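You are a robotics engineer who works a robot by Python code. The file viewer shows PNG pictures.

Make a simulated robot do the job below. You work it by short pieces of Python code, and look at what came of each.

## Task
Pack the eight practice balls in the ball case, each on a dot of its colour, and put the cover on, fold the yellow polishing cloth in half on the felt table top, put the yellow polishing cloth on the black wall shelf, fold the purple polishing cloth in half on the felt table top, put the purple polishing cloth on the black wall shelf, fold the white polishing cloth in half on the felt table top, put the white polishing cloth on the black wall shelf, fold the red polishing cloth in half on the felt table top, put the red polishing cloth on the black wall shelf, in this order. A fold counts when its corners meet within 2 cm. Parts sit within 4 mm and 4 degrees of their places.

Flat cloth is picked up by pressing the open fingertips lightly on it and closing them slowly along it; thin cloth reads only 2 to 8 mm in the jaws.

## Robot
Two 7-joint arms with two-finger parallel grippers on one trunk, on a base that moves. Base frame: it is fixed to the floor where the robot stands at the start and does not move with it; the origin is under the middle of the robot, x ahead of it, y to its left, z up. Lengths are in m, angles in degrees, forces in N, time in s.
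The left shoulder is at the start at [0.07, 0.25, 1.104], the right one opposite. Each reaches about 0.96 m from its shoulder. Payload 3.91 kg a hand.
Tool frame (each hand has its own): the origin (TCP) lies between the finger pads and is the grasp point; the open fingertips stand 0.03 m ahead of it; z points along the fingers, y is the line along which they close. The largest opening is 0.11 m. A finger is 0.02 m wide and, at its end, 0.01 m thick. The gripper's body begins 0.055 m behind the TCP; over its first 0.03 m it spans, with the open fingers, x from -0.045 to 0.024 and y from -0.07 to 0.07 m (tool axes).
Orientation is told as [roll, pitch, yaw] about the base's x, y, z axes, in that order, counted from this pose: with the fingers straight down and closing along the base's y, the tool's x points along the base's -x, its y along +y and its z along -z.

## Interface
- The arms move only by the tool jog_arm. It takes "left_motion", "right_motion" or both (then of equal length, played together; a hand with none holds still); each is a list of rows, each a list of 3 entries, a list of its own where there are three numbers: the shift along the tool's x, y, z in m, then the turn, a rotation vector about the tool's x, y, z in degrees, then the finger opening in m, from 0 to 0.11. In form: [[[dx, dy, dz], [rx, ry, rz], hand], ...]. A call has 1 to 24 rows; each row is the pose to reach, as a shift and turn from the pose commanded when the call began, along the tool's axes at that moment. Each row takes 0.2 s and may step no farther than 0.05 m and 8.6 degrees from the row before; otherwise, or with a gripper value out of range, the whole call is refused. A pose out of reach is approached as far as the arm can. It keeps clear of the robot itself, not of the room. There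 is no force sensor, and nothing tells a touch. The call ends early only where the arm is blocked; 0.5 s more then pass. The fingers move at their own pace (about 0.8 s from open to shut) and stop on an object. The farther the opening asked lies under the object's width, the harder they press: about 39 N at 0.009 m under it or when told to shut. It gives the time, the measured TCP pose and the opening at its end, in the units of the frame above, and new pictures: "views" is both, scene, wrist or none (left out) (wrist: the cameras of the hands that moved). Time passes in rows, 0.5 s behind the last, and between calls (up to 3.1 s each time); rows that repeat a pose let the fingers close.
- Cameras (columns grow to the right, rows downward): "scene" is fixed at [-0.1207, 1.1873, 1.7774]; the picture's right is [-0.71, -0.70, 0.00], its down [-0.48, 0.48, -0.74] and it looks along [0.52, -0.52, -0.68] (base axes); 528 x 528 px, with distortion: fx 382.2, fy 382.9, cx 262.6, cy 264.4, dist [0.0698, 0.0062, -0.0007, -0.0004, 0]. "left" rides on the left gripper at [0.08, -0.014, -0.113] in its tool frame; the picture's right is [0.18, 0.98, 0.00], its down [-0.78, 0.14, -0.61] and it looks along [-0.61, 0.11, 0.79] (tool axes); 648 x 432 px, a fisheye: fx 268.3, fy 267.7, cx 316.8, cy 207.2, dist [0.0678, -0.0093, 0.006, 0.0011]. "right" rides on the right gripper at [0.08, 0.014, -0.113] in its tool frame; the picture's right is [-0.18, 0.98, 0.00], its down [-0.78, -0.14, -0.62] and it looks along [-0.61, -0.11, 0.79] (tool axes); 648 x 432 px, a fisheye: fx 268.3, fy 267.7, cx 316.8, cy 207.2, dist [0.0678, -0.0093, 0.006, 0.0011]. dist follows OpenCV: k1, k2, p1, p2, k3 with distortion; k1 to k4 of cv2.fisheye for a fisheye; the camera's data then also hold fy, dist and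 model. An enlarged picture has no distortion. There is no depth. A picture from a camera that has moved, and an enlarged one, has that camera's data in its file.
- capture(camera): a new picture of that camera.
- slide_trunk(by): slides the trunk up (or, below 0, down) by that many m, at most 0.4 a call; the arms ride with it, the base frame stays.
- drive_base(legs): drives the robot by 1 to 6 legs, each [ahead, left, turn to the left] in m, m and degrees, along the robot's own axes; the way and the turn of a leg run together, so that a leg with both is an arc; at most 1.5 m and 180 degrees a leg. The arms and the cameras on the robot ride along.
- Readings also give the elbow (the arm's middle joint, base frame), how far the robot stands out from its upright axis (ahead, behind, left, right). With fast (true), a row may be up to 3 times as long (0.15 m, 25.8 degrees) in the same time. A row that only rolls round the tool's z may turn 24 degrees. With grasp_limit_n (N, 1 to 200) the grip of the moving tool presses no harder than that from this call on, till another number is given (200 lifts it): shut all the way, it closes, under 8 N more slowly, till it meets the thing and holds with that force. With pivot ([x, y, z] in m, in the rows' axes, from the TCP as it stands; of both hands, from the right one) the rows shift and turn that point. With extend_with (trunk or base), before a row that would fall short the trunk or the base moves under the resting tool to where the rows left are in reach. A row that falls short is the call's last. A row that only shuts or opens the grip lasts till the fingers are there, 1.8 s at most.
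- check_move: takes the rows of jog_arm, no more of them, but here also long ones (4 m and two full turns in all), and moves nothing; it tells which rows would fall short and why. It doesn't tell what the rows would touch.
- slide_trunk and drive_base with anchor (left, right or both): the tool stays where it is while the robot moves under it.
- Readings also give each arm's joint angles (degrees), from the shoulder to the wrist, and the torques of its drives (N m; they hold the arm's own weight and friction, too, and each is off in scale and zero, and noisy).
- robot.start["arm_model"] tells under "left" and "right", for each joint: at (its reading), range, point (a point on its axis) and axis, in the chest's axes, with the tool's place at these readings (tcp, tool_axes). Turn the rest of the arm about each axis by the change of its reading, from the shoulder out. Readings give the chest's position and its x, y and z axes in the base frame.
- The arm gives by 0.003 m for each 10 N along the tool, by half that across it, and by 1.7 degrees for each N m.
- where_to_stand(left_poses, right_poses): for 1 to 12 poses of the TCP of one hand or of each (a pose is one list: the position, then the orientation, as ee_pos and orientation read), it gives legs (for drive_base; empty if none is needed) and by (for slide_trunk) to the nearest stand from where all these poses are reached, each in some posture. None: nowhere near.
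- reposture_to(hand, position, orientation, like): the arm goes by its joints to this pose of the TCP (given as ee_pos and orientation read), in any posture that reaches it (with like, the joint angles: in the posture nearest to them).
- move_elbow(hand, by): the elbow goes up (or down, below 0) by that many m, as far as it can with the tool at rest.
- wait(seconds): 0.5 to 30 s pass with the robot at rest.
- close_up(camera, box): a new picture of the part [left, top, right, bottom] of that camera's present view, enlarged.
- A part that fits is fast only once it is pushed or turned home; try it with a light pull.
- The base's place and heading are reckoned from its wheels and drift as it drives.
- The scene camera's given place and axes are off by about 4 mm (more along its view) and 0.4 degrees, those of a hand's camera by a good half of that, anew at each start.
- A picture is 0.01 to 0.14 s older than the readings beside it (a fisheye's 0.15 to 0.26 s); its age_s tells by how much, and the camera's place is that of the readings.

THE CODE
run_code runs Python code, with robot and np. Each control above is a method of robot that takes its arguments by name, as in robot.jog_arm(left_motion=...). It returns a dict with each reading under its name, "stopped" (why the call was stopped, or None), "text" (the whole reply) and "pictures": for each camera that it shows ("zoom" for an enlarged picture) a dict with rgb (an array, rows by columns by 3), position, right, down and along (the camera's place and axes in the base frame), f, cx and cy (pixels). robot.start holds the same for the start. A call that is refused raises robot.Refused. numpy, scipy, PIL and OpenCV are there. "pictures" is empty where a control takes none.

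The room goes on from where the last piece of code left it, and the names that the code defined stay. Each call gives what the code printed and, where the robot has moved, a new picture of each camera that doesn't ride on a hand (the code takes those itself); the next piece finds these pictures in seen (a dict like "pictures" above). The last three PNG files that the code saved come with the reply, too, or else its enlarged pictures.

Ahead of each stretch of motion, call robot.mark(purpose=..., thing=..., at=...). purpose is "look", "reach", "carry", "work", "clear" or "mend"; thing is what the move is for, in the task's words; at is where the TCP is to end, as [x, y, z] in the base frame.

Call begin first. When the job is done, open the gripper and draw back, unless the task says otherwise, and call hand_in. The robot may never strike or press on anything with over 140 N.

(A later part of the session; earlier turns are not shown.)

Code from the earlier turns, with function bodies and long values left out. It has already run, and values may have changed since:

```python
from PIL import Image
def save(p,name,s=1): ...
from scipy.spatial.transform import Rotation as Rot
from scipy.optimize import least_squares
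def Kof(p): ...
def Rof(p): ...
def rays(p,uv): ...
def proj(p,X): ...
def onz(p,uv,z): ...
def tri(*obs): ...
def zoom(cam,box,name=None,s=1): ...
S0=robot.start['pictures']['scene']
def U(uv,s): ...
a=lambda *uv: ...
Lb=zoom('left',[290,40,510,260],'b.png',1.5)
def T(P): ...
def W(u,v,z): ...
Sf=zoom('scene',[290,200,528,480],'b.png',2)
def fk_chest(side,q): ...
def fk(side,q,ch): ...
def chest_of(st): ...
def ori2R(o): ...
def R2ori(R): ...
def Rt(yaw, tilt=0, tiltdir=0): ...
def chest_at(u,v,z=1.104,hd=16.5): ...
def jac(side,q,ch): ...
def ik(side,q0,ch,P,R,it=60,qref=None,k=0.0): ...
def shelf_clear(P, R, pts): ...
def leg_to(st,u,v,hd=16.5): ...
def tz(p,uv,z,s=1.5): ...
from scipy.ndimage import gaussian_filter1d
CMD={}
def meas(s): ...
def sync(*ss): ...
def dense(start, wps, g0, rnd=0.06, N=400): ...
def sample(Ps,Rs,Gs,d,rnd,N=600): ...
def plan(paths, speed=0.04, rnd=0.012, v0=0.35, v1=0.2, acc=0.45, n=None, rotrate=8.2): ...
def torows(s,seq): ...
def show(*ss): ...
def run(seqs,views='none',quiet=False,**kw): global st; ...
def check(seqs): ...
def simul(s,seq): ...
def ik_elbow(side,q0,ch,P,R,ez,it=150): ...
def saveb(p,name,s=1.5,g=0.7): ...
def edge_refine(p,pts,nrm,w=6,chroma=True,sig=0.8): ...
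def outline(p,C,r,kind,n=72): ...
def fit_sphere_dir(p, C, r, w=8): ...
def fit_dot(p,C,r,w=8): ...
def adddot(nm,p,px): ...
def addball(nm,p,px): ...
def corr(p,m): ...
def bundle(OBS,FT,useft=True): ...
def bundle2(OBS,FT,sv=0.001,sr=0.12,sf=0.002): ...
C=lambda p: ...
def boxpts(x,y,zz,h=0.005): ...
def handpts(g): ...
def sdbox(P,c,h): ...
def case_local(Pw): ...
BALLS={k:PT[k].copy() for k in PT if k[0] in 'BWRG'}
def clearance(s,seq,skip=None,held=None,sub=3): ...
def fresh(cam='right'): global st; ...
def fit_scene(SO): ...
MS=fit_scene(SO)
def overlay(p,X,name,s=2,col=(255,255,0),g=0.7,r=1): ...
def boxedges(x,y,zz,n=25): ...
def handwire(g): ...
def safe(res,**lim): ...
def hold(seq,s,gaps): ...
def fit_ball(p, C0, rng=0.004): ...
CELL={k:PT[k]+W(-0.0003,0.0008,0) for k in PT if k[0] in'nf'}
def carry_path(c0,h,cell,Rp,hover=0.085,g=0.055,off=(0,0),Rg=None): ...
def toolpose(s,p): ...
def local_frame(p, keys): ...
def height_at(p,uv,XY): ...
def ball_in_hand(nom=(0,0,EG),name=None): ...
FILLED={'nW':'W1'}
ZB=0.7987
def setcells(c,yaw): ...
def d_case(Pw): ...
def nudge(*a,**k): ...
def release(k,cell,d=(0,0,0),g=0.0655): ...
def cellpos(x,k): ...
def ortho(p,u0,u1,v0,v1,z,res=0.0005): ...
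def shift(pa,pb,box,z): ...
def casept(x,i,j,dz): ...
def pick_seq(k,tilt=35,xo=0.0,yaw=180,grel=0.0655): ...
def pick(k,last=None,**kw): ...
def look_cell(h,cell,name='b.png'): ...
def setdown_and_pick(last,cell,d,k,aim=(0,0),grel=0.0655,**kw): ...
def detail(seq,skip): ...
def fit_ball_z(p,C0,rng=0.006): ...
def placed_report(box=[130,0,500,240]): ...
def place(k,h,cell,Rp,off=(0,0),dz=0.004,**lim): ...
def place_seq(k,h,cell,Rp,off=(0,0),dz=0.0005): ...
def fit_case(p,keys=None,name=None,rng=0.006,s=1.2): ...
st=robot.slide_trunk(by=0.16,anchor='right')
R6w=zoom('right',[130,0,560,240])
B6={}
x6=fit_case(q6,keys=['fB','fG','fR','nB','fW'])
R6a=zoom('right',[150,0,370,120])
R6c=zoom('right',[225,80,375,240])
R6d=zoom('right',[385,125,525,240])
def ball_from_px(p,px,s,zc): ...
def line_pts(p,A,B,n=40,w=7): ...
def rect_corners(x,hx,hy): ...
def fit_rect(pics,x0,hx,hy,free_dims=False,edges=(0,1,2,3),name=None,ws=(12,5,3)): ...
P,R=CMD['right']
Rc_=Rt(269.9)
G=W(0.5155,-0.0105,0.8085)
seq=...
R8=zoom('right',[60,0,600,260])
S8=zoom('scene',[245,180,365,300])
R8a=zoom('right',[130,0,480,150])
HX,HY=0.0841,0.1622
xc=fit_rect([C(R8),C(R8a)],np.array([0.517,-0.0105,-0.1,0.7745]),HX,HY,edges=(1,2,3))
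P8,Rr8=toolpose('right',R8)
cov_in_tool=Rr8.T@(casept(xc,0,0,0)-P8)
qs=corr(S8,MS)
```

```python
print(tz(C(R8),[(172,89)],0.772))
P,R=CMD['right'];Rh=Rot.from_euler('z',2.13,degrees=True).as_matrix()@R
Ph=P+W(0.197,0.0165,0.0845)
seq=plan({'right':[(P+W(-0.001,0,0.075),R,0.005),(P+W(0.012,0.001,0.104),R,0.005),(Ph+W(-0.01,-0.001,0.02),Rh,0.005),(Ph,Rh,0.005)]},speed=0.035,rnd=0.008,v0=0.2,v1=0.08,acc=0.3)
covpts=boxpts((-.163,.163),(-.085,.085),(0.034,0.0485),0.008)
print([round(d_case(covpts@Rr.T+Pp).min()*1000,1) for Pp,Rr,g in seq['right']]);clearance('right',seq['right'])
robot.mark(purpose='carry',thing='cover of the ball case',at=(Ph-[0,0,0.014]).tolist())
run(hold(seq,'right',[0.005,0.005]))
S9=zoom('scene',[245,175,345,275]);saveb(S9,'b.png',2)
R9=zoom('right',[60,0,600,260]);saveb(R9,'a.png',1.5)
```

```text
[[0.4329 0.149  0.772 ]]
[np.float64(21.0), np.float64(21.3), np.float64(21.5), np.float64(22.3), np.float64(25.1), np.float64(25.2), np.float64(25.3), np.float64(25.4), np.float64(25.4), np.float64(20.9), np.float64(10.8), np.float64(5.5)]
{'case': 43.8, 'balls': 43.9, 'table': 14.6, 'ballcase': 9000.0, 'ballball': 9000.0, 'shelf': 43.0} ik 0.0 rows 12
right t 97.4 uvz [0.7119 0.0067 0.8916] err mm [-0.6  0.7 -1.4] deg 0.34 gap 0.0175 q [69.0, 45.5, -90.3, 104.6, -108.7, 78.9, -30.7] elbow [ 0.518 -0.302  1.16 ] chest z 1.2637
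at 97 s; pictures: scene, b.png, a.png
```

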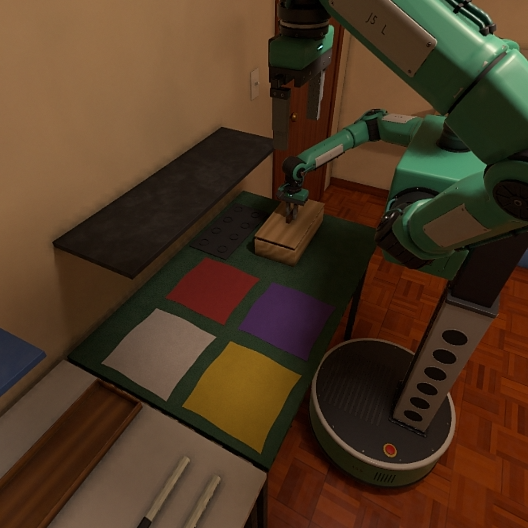

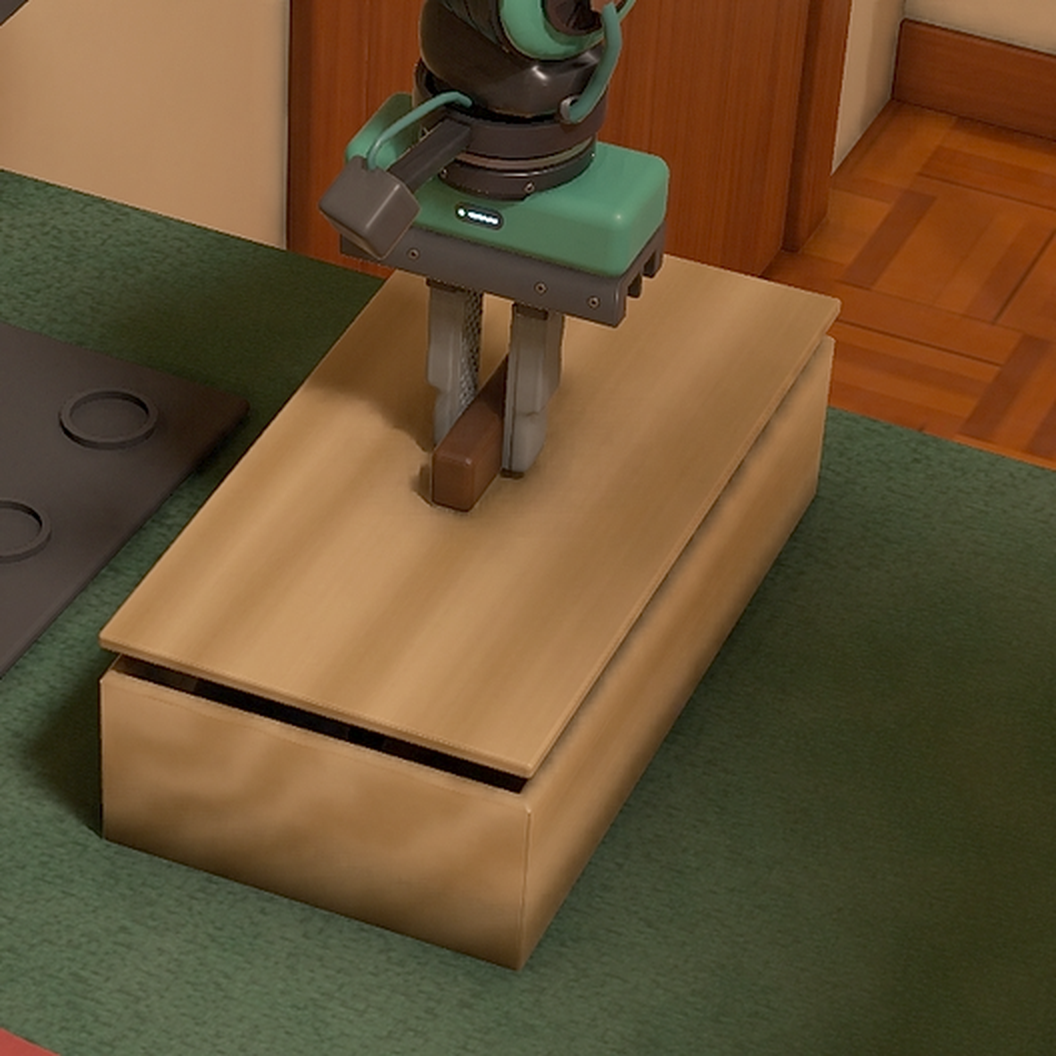

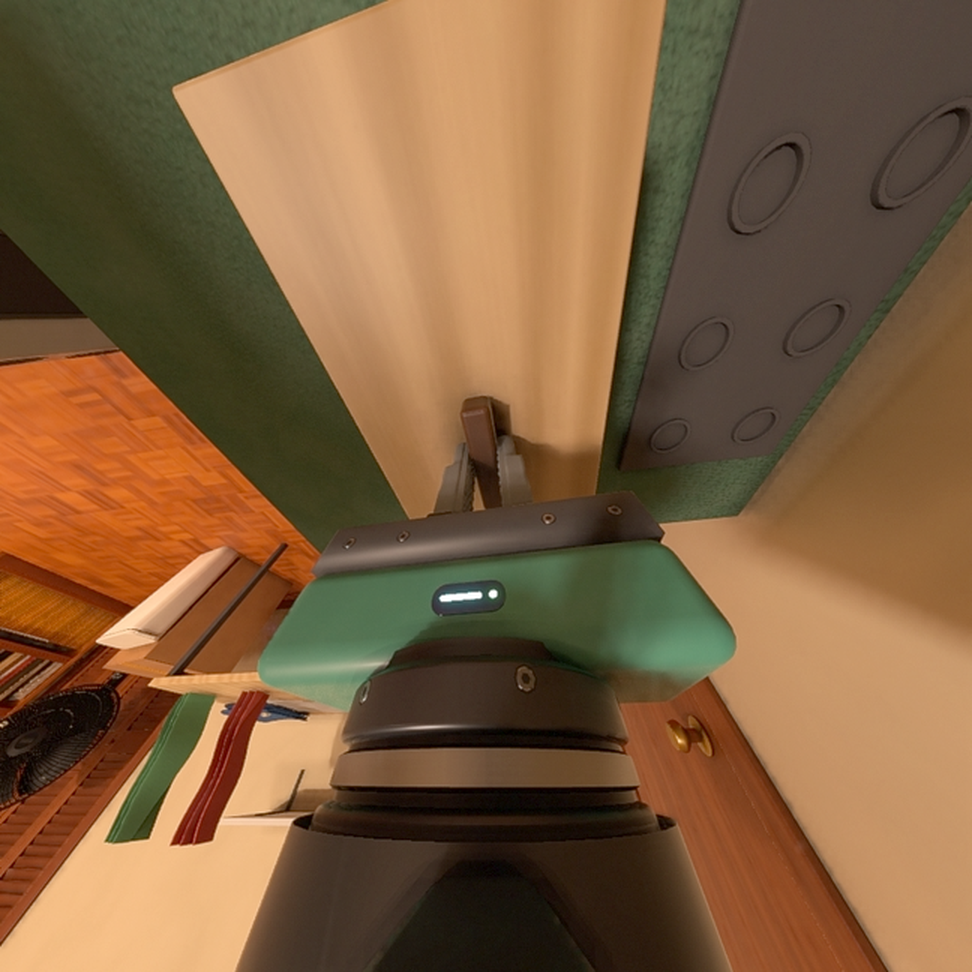

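```python
qs=corr(S9,MS)
print('cover',tz(qs,[(98,636),(532,768),(841,299)],0.858,2))
print('rim',tz(qs,[(100,680),(529,809),(835,340)],0.8385,2))
S9a=zoom('scene',[248,222,308,282]);saveb(S9a,'b.png',2)
L9=zoom('left',[70,80,200,190]);saveb(L9,'a.png',1.5)
print(L9['f'])
```

```text
cover [[ 0.791   0.1744  0.858 ]
 [ 0.6203  0.1686  0.858 ]
 [ 0.6306 -0.1559  0.858 ]]
rim [[ 0.79    0.1755  0.8385]
 [ 0.6205  0.1681  0.8385]
 [ 0.6307 -0.1553  0.8385]]
761.7
at 97 s; pictures: b.png, a.png
```

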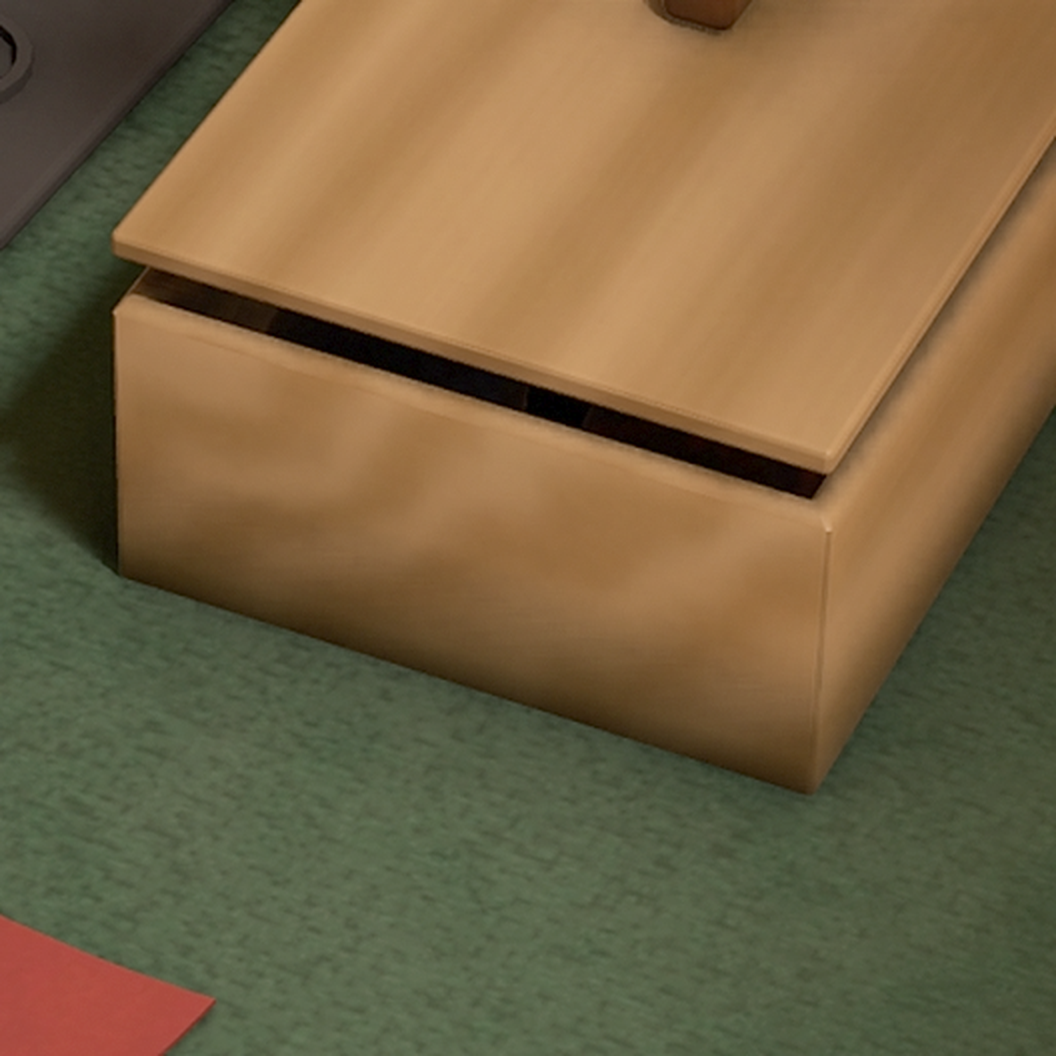

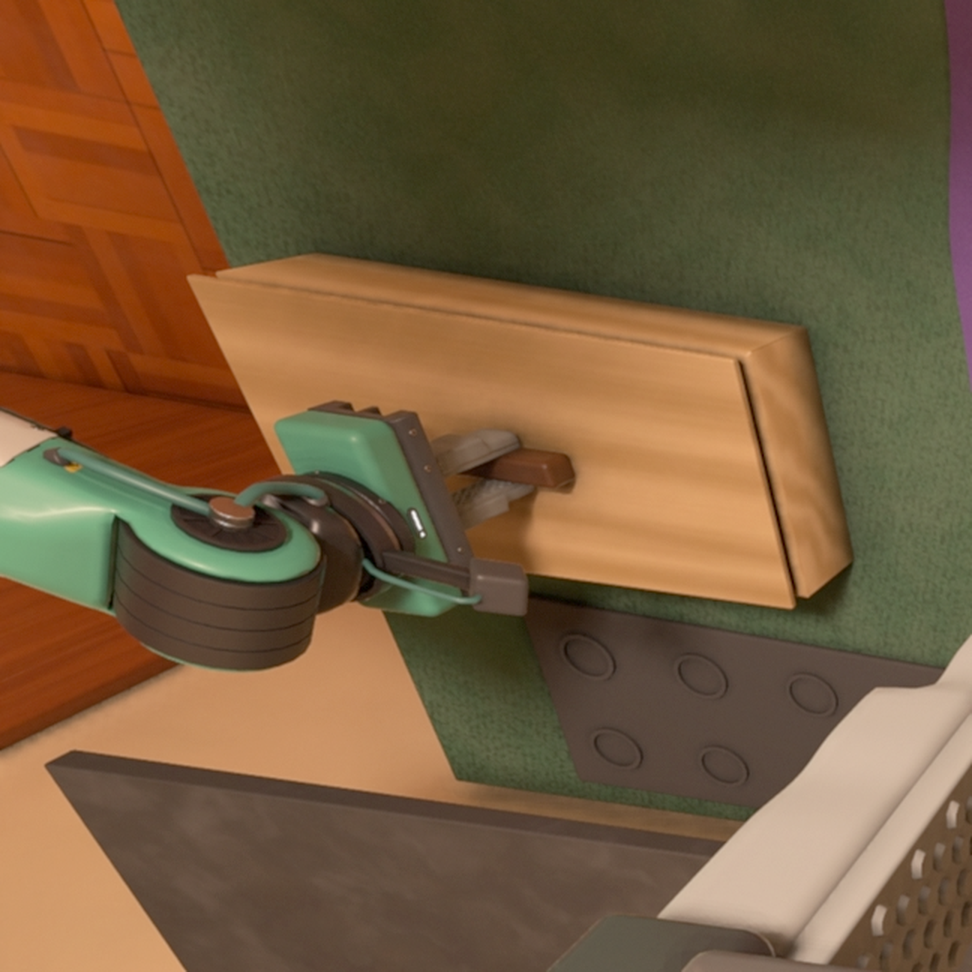

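```python
P,R=CMD['right'];tq0=np.array(st['right_joint torques'])
robot.mark(purpose='work',thing='cover of the ball case',at=(P-[0,0,0.016]).tolist())
run({'right':[(P-[0,0,dz],R,0.005) for dz in(0.003,0.007,0.011,0.014,0.016,0.016)]})
def force(s,tq0,tq1=None):
    q=st[s+'_joint angles'];p,Rr,J,pts=jac(s,q,chest_of(st));dt=np.array(st[s+'_joint torques'] if tq1 is None else tq1)-tq0
    F=np.linalg.lstsq(J[:3].T,-dt,rcond=None)[0];print(s,'dtq',dt.round(2),'F(uvz)',T(F)[0].round(1));return F
force('right',tq0)
S10=zoom('scene',[245,175,345,275]);saveb(S10,'b.png',2)
qs=corr(S10,MS)
```

```text
right t 98.8 uvz [0.7124 0.0065 0.8839] err mm [-0.1  0.5  6.9] deg 0.95 gap 0.0175 q [68.6, 44.7, -90.7, 103.7, -109.4, 79.1, -30.6] elbow [ 0.521 -0.297  1.156] chest z 1.2643
right dtq [-5.47 -1.11 -4.04 -1.29 -0.11 -1.28  0.1 ] F(uvz) [-2.4 -2.8 13.8]
at 99 s; pictures: scene, b.png
```

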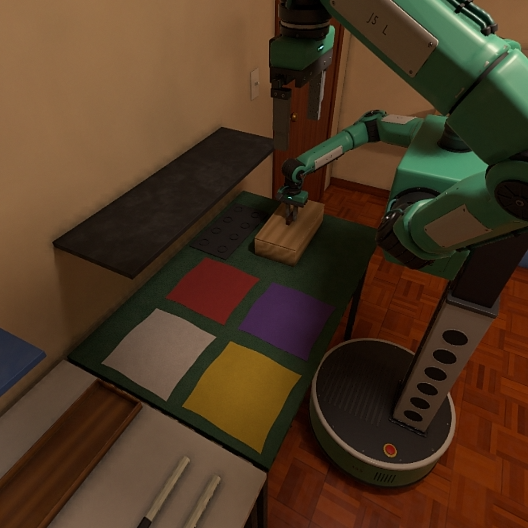

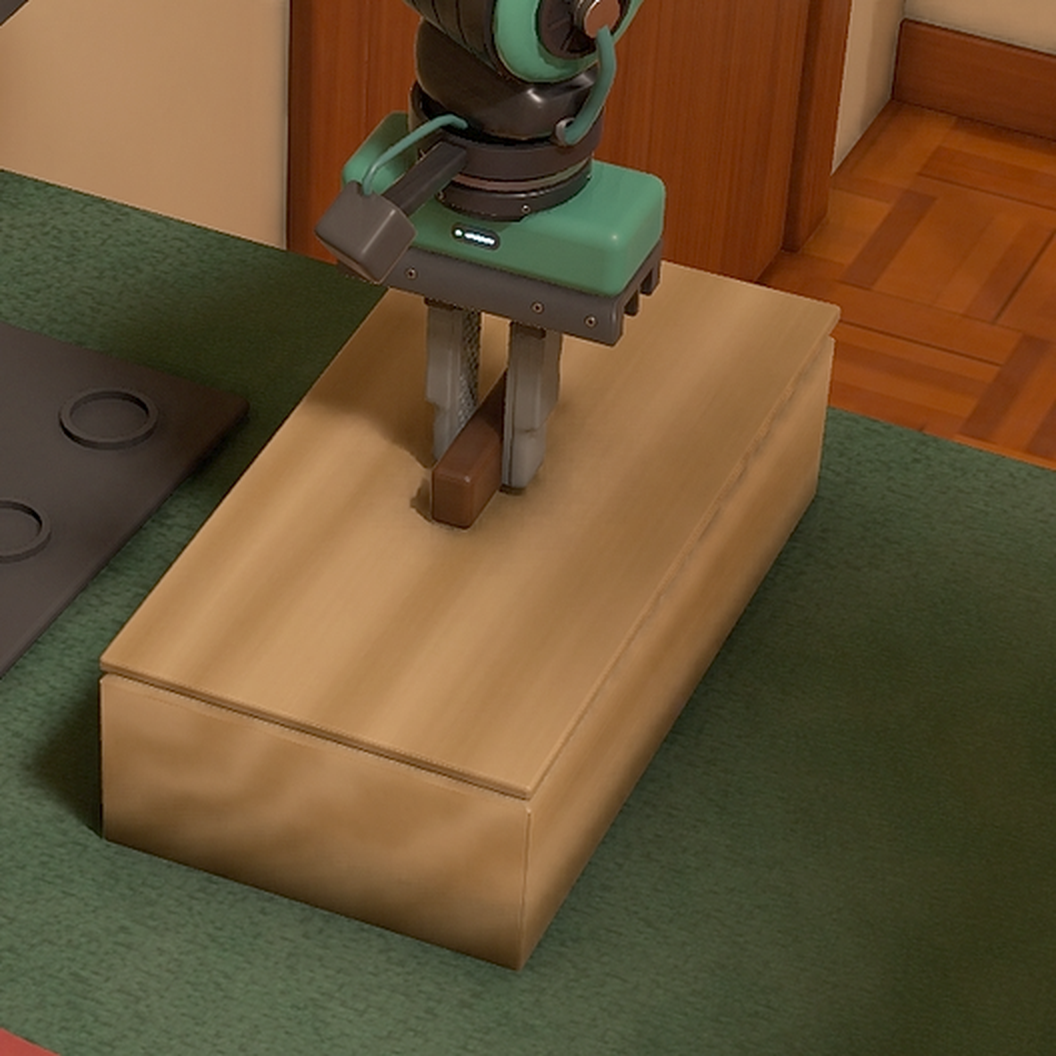

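```python
S10a=zoom('scene',[248,222,308,282]);saveb(S10a,'a.png',2)
S10b=zoom('scene',[295,185,335,225]);saveb(S10b,'b.png',2)
L10=zoom('left',[80,95,135,150]);saveb(L10,'c.png',1.5)
print(st['right_orientation'],R2ori(CMD['right'][1]),st['right_joint torques'],tq0)
p_,Rr,J,pts=jac('right',st['right_joint angles'],chest_of(st));w=np.linalg.lstsq(J.T,-(np.array(st['right_joint torques'])-tq0),rcond=None)[0];print(T(w[:3]),T(w[3:]))
print(T(Rot.from_matrix(meas('right')[1]@CMD['right'][1].T).as_rotvec(degrees=True)))
```

```text
[0.2, -0.9, -71.7] [  0.     0.   -71.47] [16.41, 1.44, 4.5, 2.15, -0.19, -1.43, 0.01] [21.88  2.55  8.54  3.44 -0.08 -0.15 -0.09]
[[-1.4668 -2.1404 14.2719]] [[-0.436   0.4798  0.0363]]
[[-0.8928 -0.23   -0.2284]]
at 99 s; pictures: a.png, b.png, c.png
```

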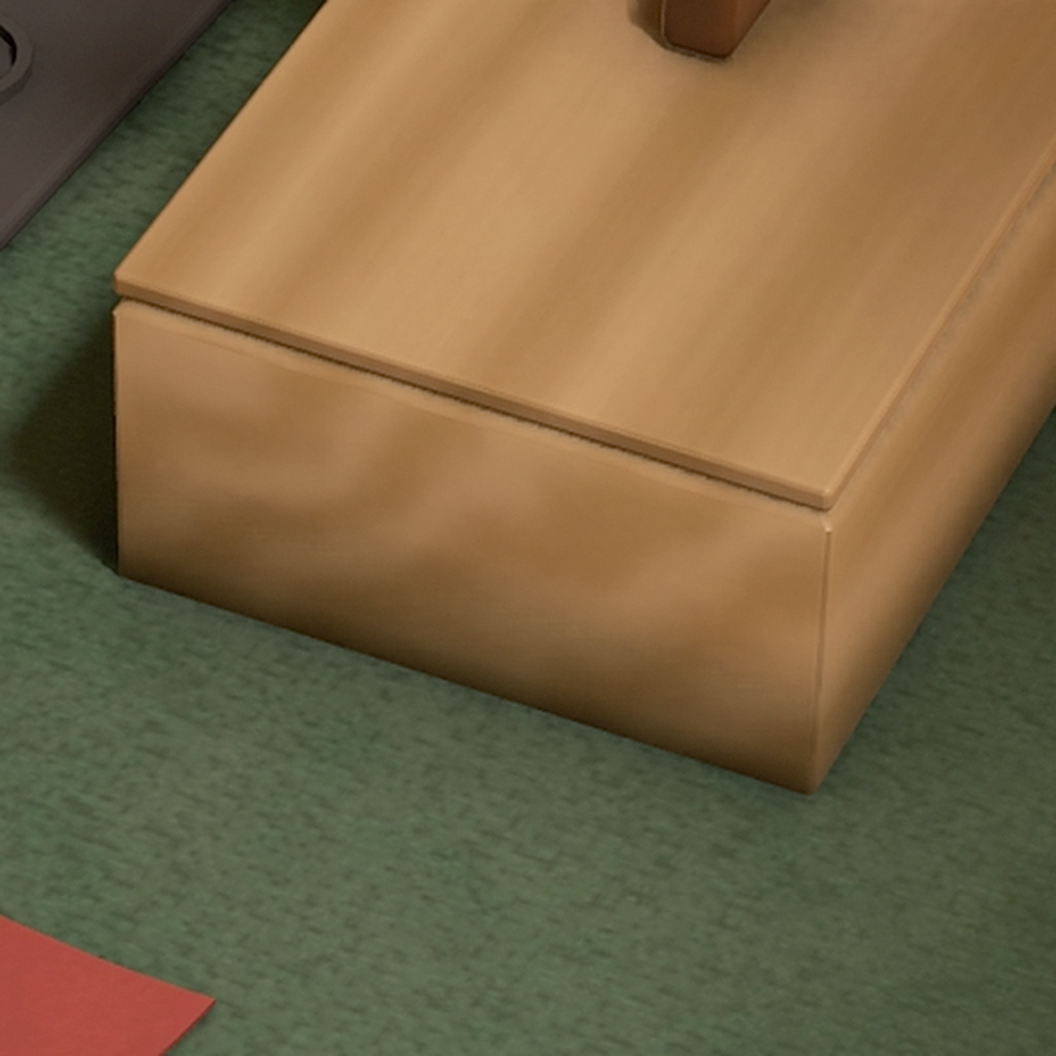

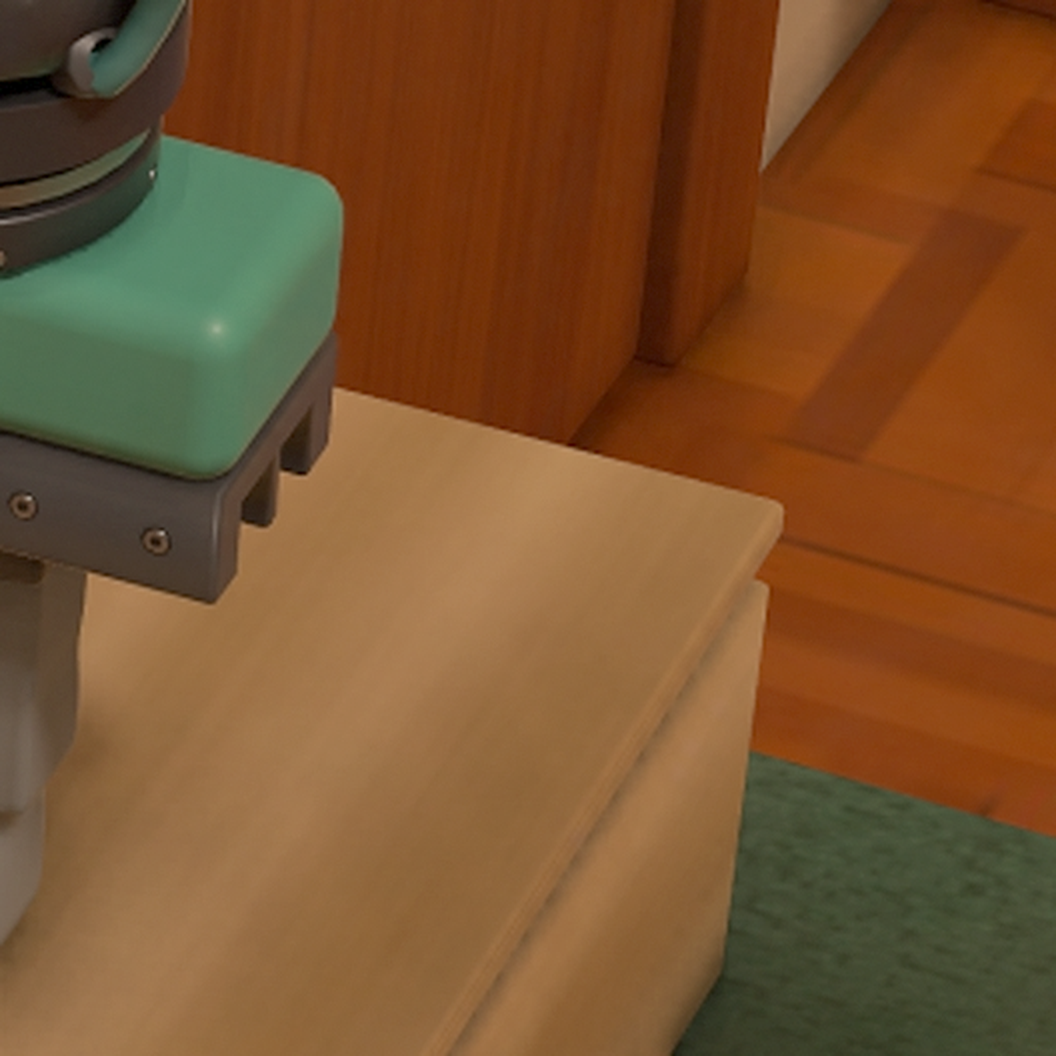

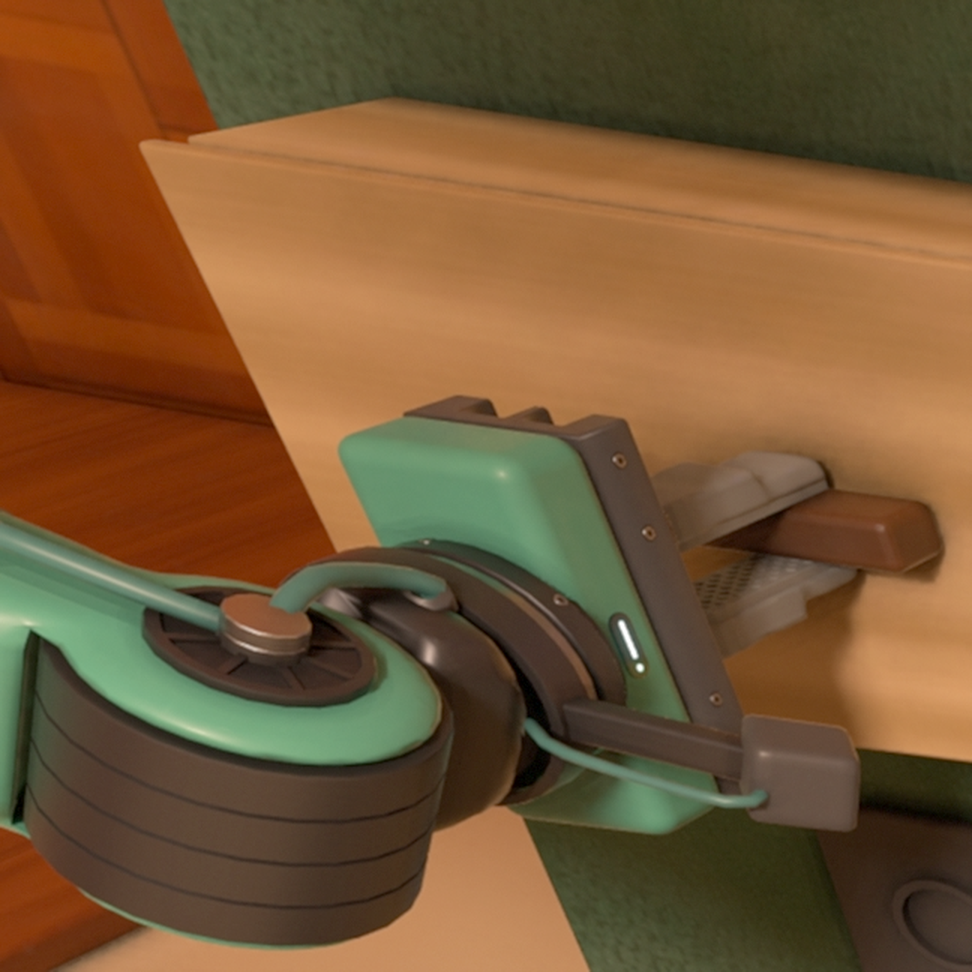

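```python
P,R=CMD['right'];dd=W(-0.0005,0.002,0)
robot.mark(purpose='mend',thing='cover of the ball case',at=(P+dd).tolist())
run({'right':[(P+[0,0,0.004],R,0.005),(P+[0,0,0.0065],R,0.005),(P+dd*0.5+[0,0,0.007],R,0.005),(P+dd+[0,0,0.007],R,0.005),(P+dd+[0,0,0.006],R,0.005),(P+dd+[0,0,0.003],R,0.005),(P+dd+[0,0,0.001],R,0.005),(P+dd+[0,0,0.001],R,0.005)]})
force('right',tq0)
S11a=zoom('scene',[248,222,308,282]);saveb(S11a,'a.png',2)
S11b=zoom('scene',[295,185,335,225]);saveb(S11b,'b.png',2)
```

```text
right t 100.5 uvz [0.71   0.0079 0.8817] err mm [-2.  -0.1  3.7] deg 0.4 gap 0.0175 q [68.0, 44.9, -90.4, 103.7, -109.2, 78.1, -30.8] elbow [ 0.517 -0.295  1.152] chest z 1.2641
right dtq [-2.73 -0.68 -2.32 -1.16 -0.11 -0.19  0.01] F(uvz) [-1.9 -1.3  7.8]
at 101 s; pictures: scene, a.png, b.png
```

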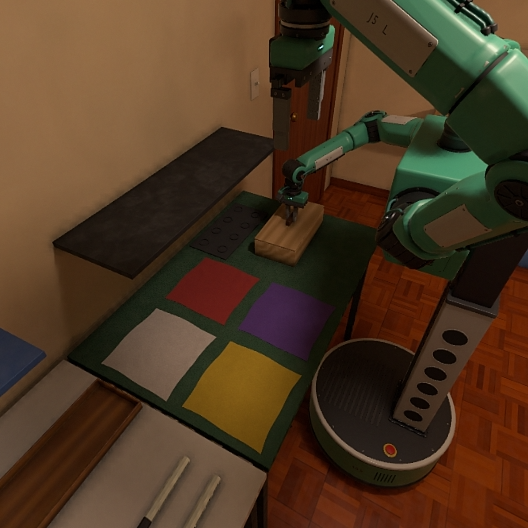

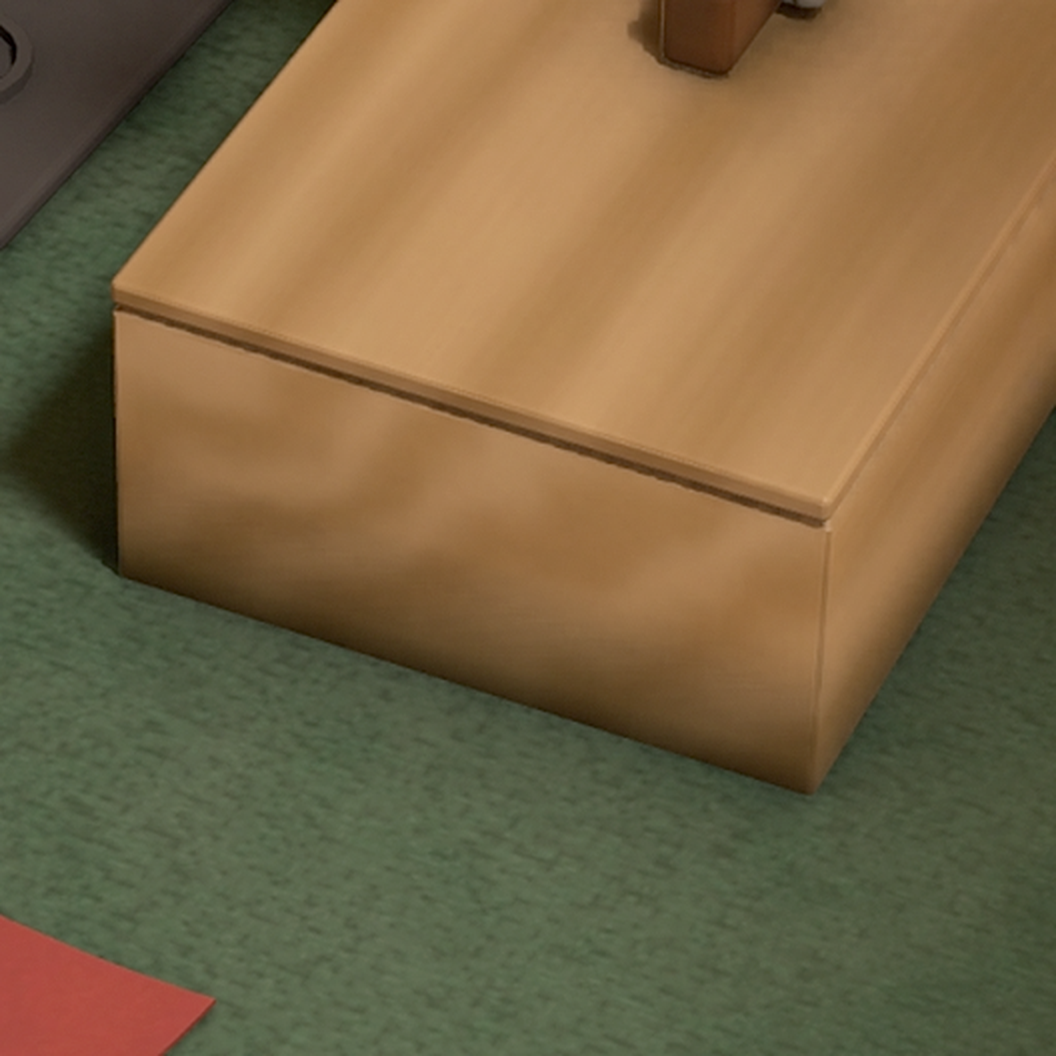

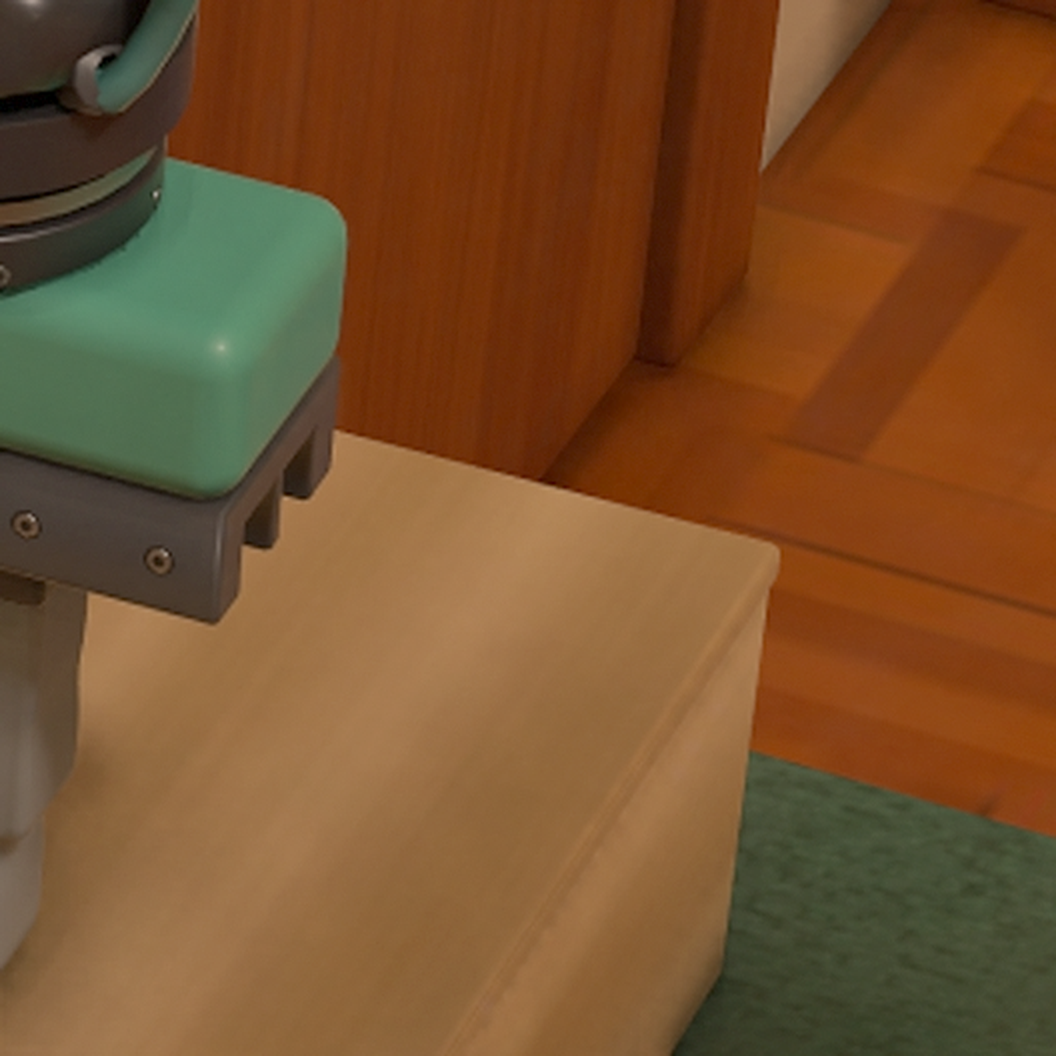

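```python
P,R=CMD['right']
robot.mark(purpose='work',thing='cover of the ball case',at=(P-[0,0,0.005]).tolist())
run({'right':[(P-[0,0,0.003],R,0.005),(P-[0,0,0.0055],R,0.005),(P-[0,0,0.0055],R,0.005)]})
force('right',tq0)
S12a=zoom('scene',[248,222,308,282]);S12b=zoom('scene',[295,185,335,225])
def two(a,b,box,name,s=3):
    A=np.concatenate([p['rgb'][box[1]:box[3],box[0]:box[2]] for p in(a,b)],1);saveb({'rgb':A},name,s)
two(S11a,S12a,(360,210,460,310),'a.png',4);two(S11b,S12b,(330,230,430,330),'b.png',4)
```

```text
right t 101.2 uvz [0.71   0.0079 0.8817] err mm [-2.  -0.1  9.2] deg 0.4 gap 0.0175 q [67.9, 44.8, -90.3, 103.5, -109.1, 78.1, -31.0] elbow [ 0.517 -0.295  1.152] chest z 1.2639
right dtq [-7.06 -1.27 -5.22 -2.35 -0.42 -1.08  0.  ] F(uvz) [-4.1 -3.1 18.5]
at 101 s; pictures: scene, a.png, b.png
```

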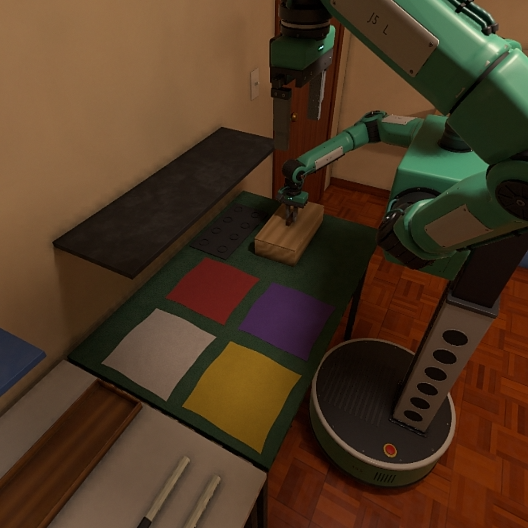

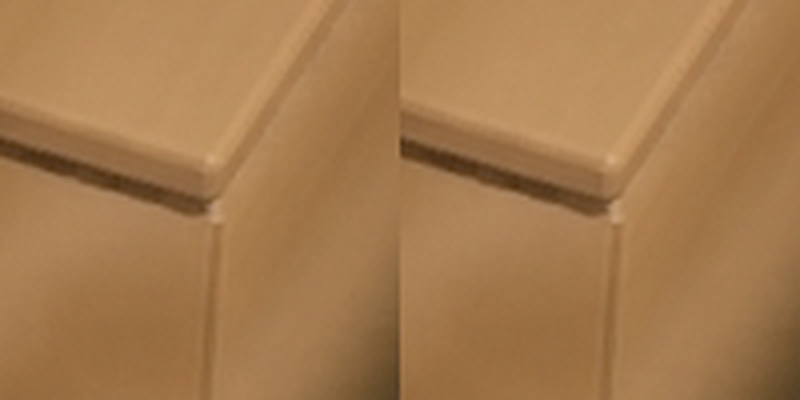

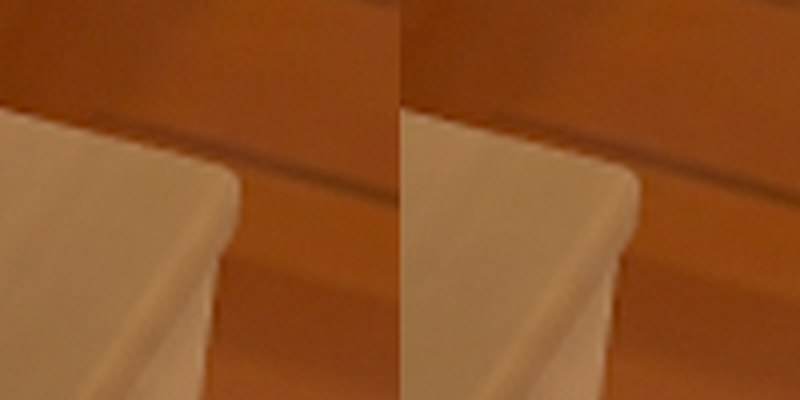

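```python
Lc=robot.capture(camera='left')['pictures']['left']
ML=np.zeros(6)
print(proj(Lc,[W(0.41,0.58,0.762),W(0.66,0.83,0.762),W(0.41,0.83,0.762),W(0.66,0.58,0.762)]))
Ly=zoom('left',[285,40,385,140]);saveb(Ly,'a.png',1.5)
Sy=zoom('scene',[180,335,305,460]);saveb(Sy,'b.png',2)
Sy2=zoom('scene',[235,415,280,460]);saveb(Sy2,'c.png',2)
```

```text
[[300.4294  37.9488]
 [359.4525 124.3213]
 [378.4484  54.1503]
 [288.9315 111.7052]]
at 101 s; pictures: a.png, b.png, c.png
```

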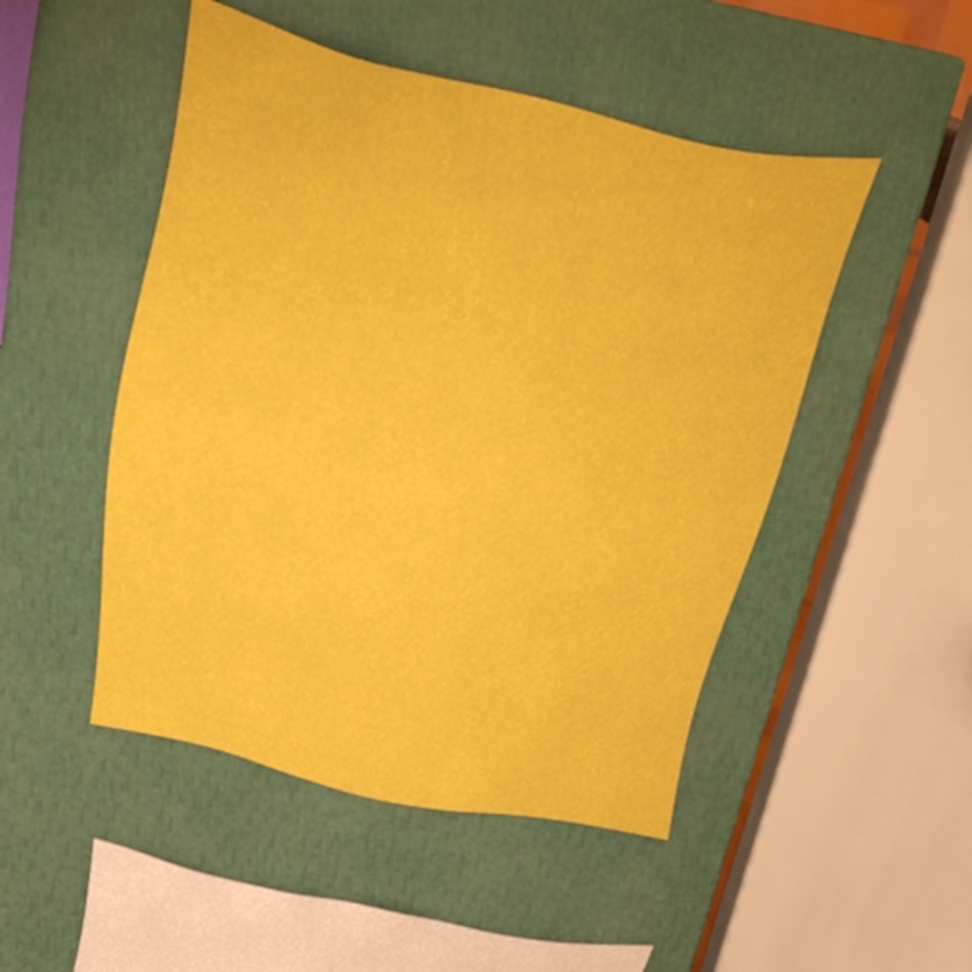

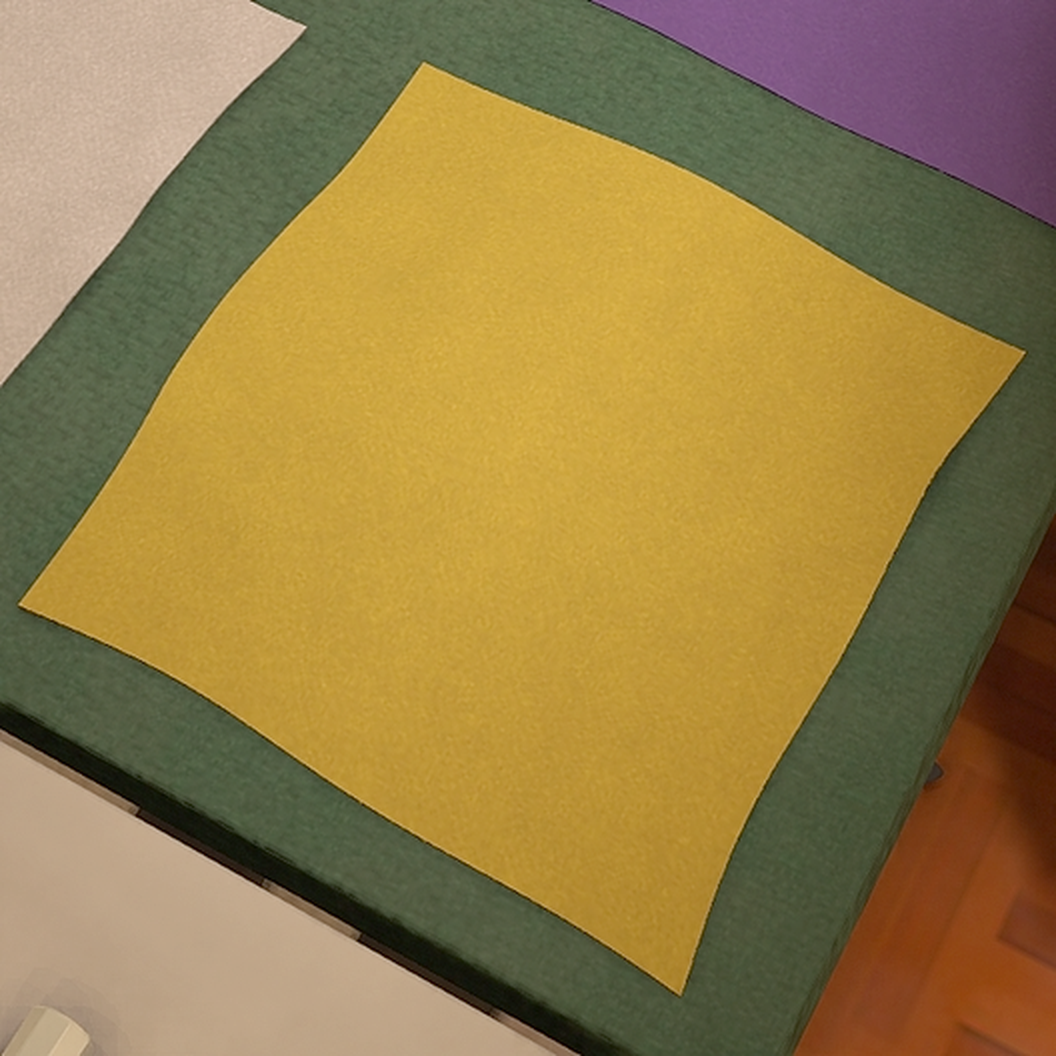

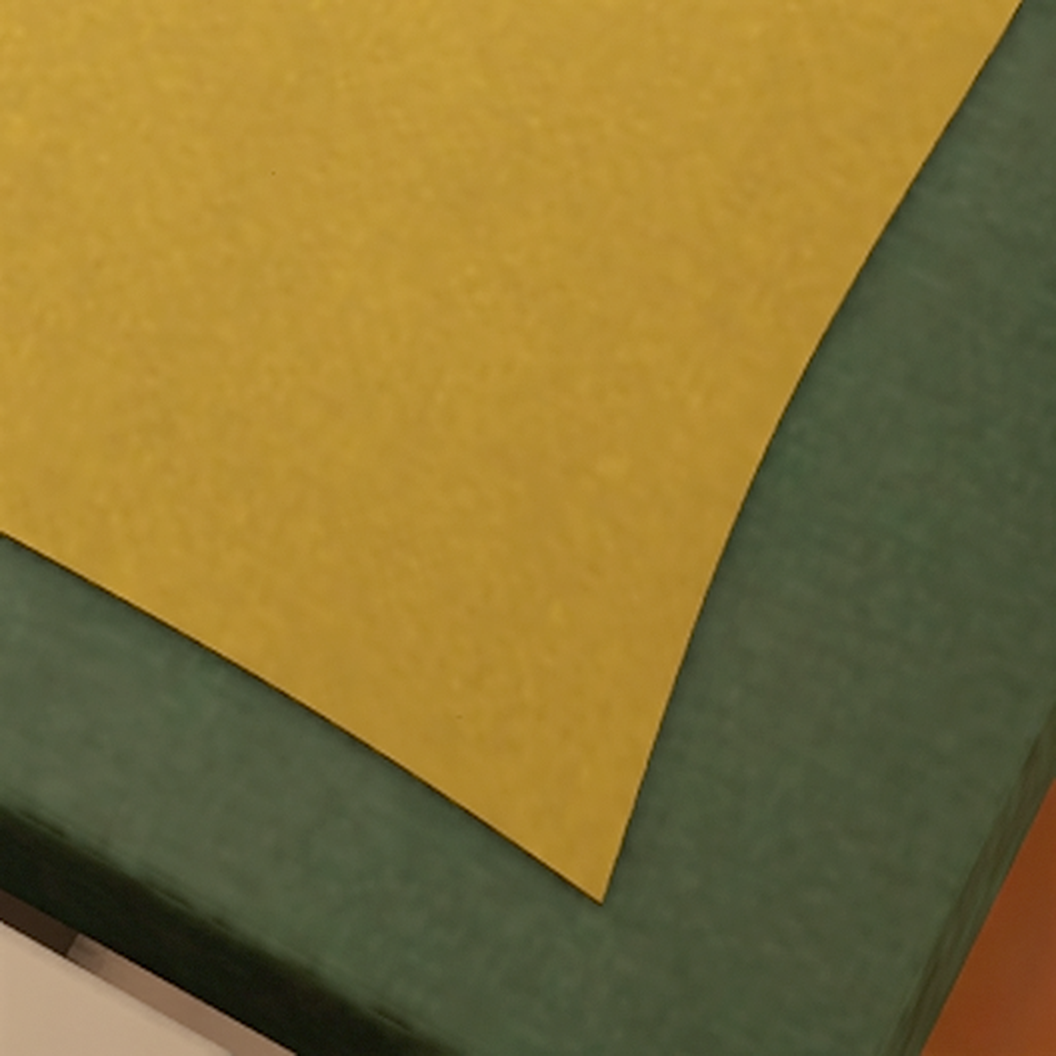

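```python
ZC=0.762
cs=onz(Ly,U([(191,-2),(881,157),(668,839),(90,723)],1.5),ZC);print(T(cs))
cs2=onz(corr(Sy,MS),U([(1026,352),(682,995),(19,604),(424,61)],2),ZC);print(T(cs2))
from PIL import ImageDraw
im=Image.new('RGB',(1000,800),'white');dr=ImageDraw.Draw(im)
for i in range(4):
    A,B=cs[i],cs[(i+1)%4];X=A+(B-A)*np.linspace(0.01,0.99,240)[:,None];uv=proj(Ly,X);tg=uv[-1]-uv[0];nr=np.tile([tg[1],-tg[0]]/np.linalg.norm(tg),(len(uv),1))
    e,g=edge_refine(Ly,uv,nr,20);Xe=onz(Ly,e,ZC);t=(B-A)/np.linalg.norm(B-A);s_=(Xe-A)@t;o=(Xe-A)@np.array([t[1],-t[0],0])
    sl=np.gradient(gaussian_filter1d(o,2.5),s_)
    dr.line([(s*3800+20,100+i*200-v*12000) for s,v in zip(s_,o)],fill='blue');dr.line([(s*3800+20,100+i*200-v*400) for s,v in zip(s_,sl)],fill='red')
im.save('a.png')
```

```text
[[0.4069 0.5856 0.762 ]
 [0.4081 0.8356 0.762 ]
 [0.6617 0.8302 0.762 ]
 [0.658  0.5798 0.762 ]]
[[0.4054 0.5865 0.762 ]
 [0.4095 0.8352 0.762 ]
 [0.6621 0.8277 0.762 ]
 [0.6574 0.5794 0.762 ]]
at 101 s; pictures: a.png
```

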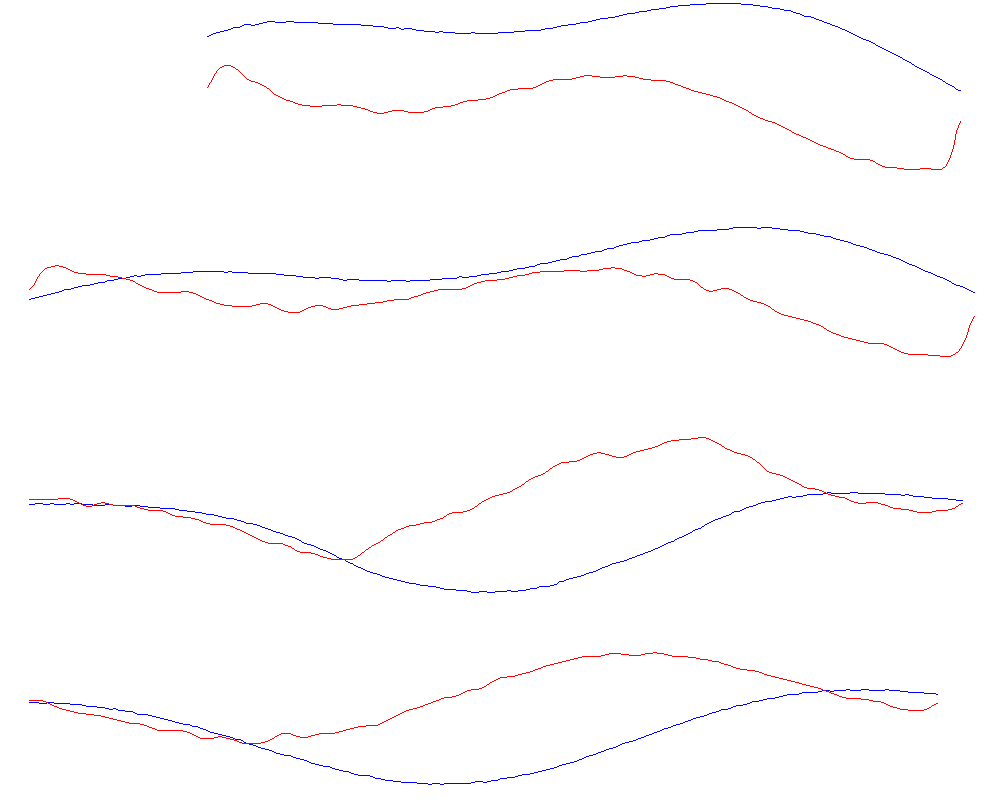

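```python
print('legs L0',T(onz(Lb,U([(462,101),(466,136),(517,95)],1.5),0.0)))
print('right leg',T(onz(Sf,U([(370,531),(391,538)],2),0.0)))
Ll=zoom('left',[300,0,440,70]);saveb(Ll,'a.png',1.5)
Sd2=corr(zoom('scene',[40,90,300,300]),MS)
print('shelf',T(onz(Sd2,U([(48,720),(364,852),(975,301),(734,246)],2),1.118)))
print(T(tri((corr(S0,MS),(279.5,143.5)),(L9,U((48,765),1.5)))[0]),T(tri((Sd2,U((975,301),2)),(L9,U((48,765),1.5)))[0]),tri((Sd2,U((975,301),2)),(L9,U((48,765),1.5)))[1])
Ls=zoom('left',[440,180,640,330]);saveb(Ls,'b.png',1.5)
```

```text
legs L0 [[0.4038 0.8137 0.    ]
 [0.444  0.8244 0.    ]
 [0.4051 0.8861 0.    ]]
right leg [[ 0.4335 -0.1982 -0.    ]
 [ 0.4021 -0.2008 -0.    ]]
shelf [[ 1.0886  0.7352  1.118 ]
 [ 0.82    0.7336  1.118 ]
 [ 0.821  -0.1005  1.118 ]
 [ 1.0878 -0.1003  1.118 ]]
[[ 0.8479 -0.1442  1.0832]] [[ 0.8195 -0.0965  1.1202]] [0.0004, 0.0004]
at 101 s; pictures: a.png, b.png
```

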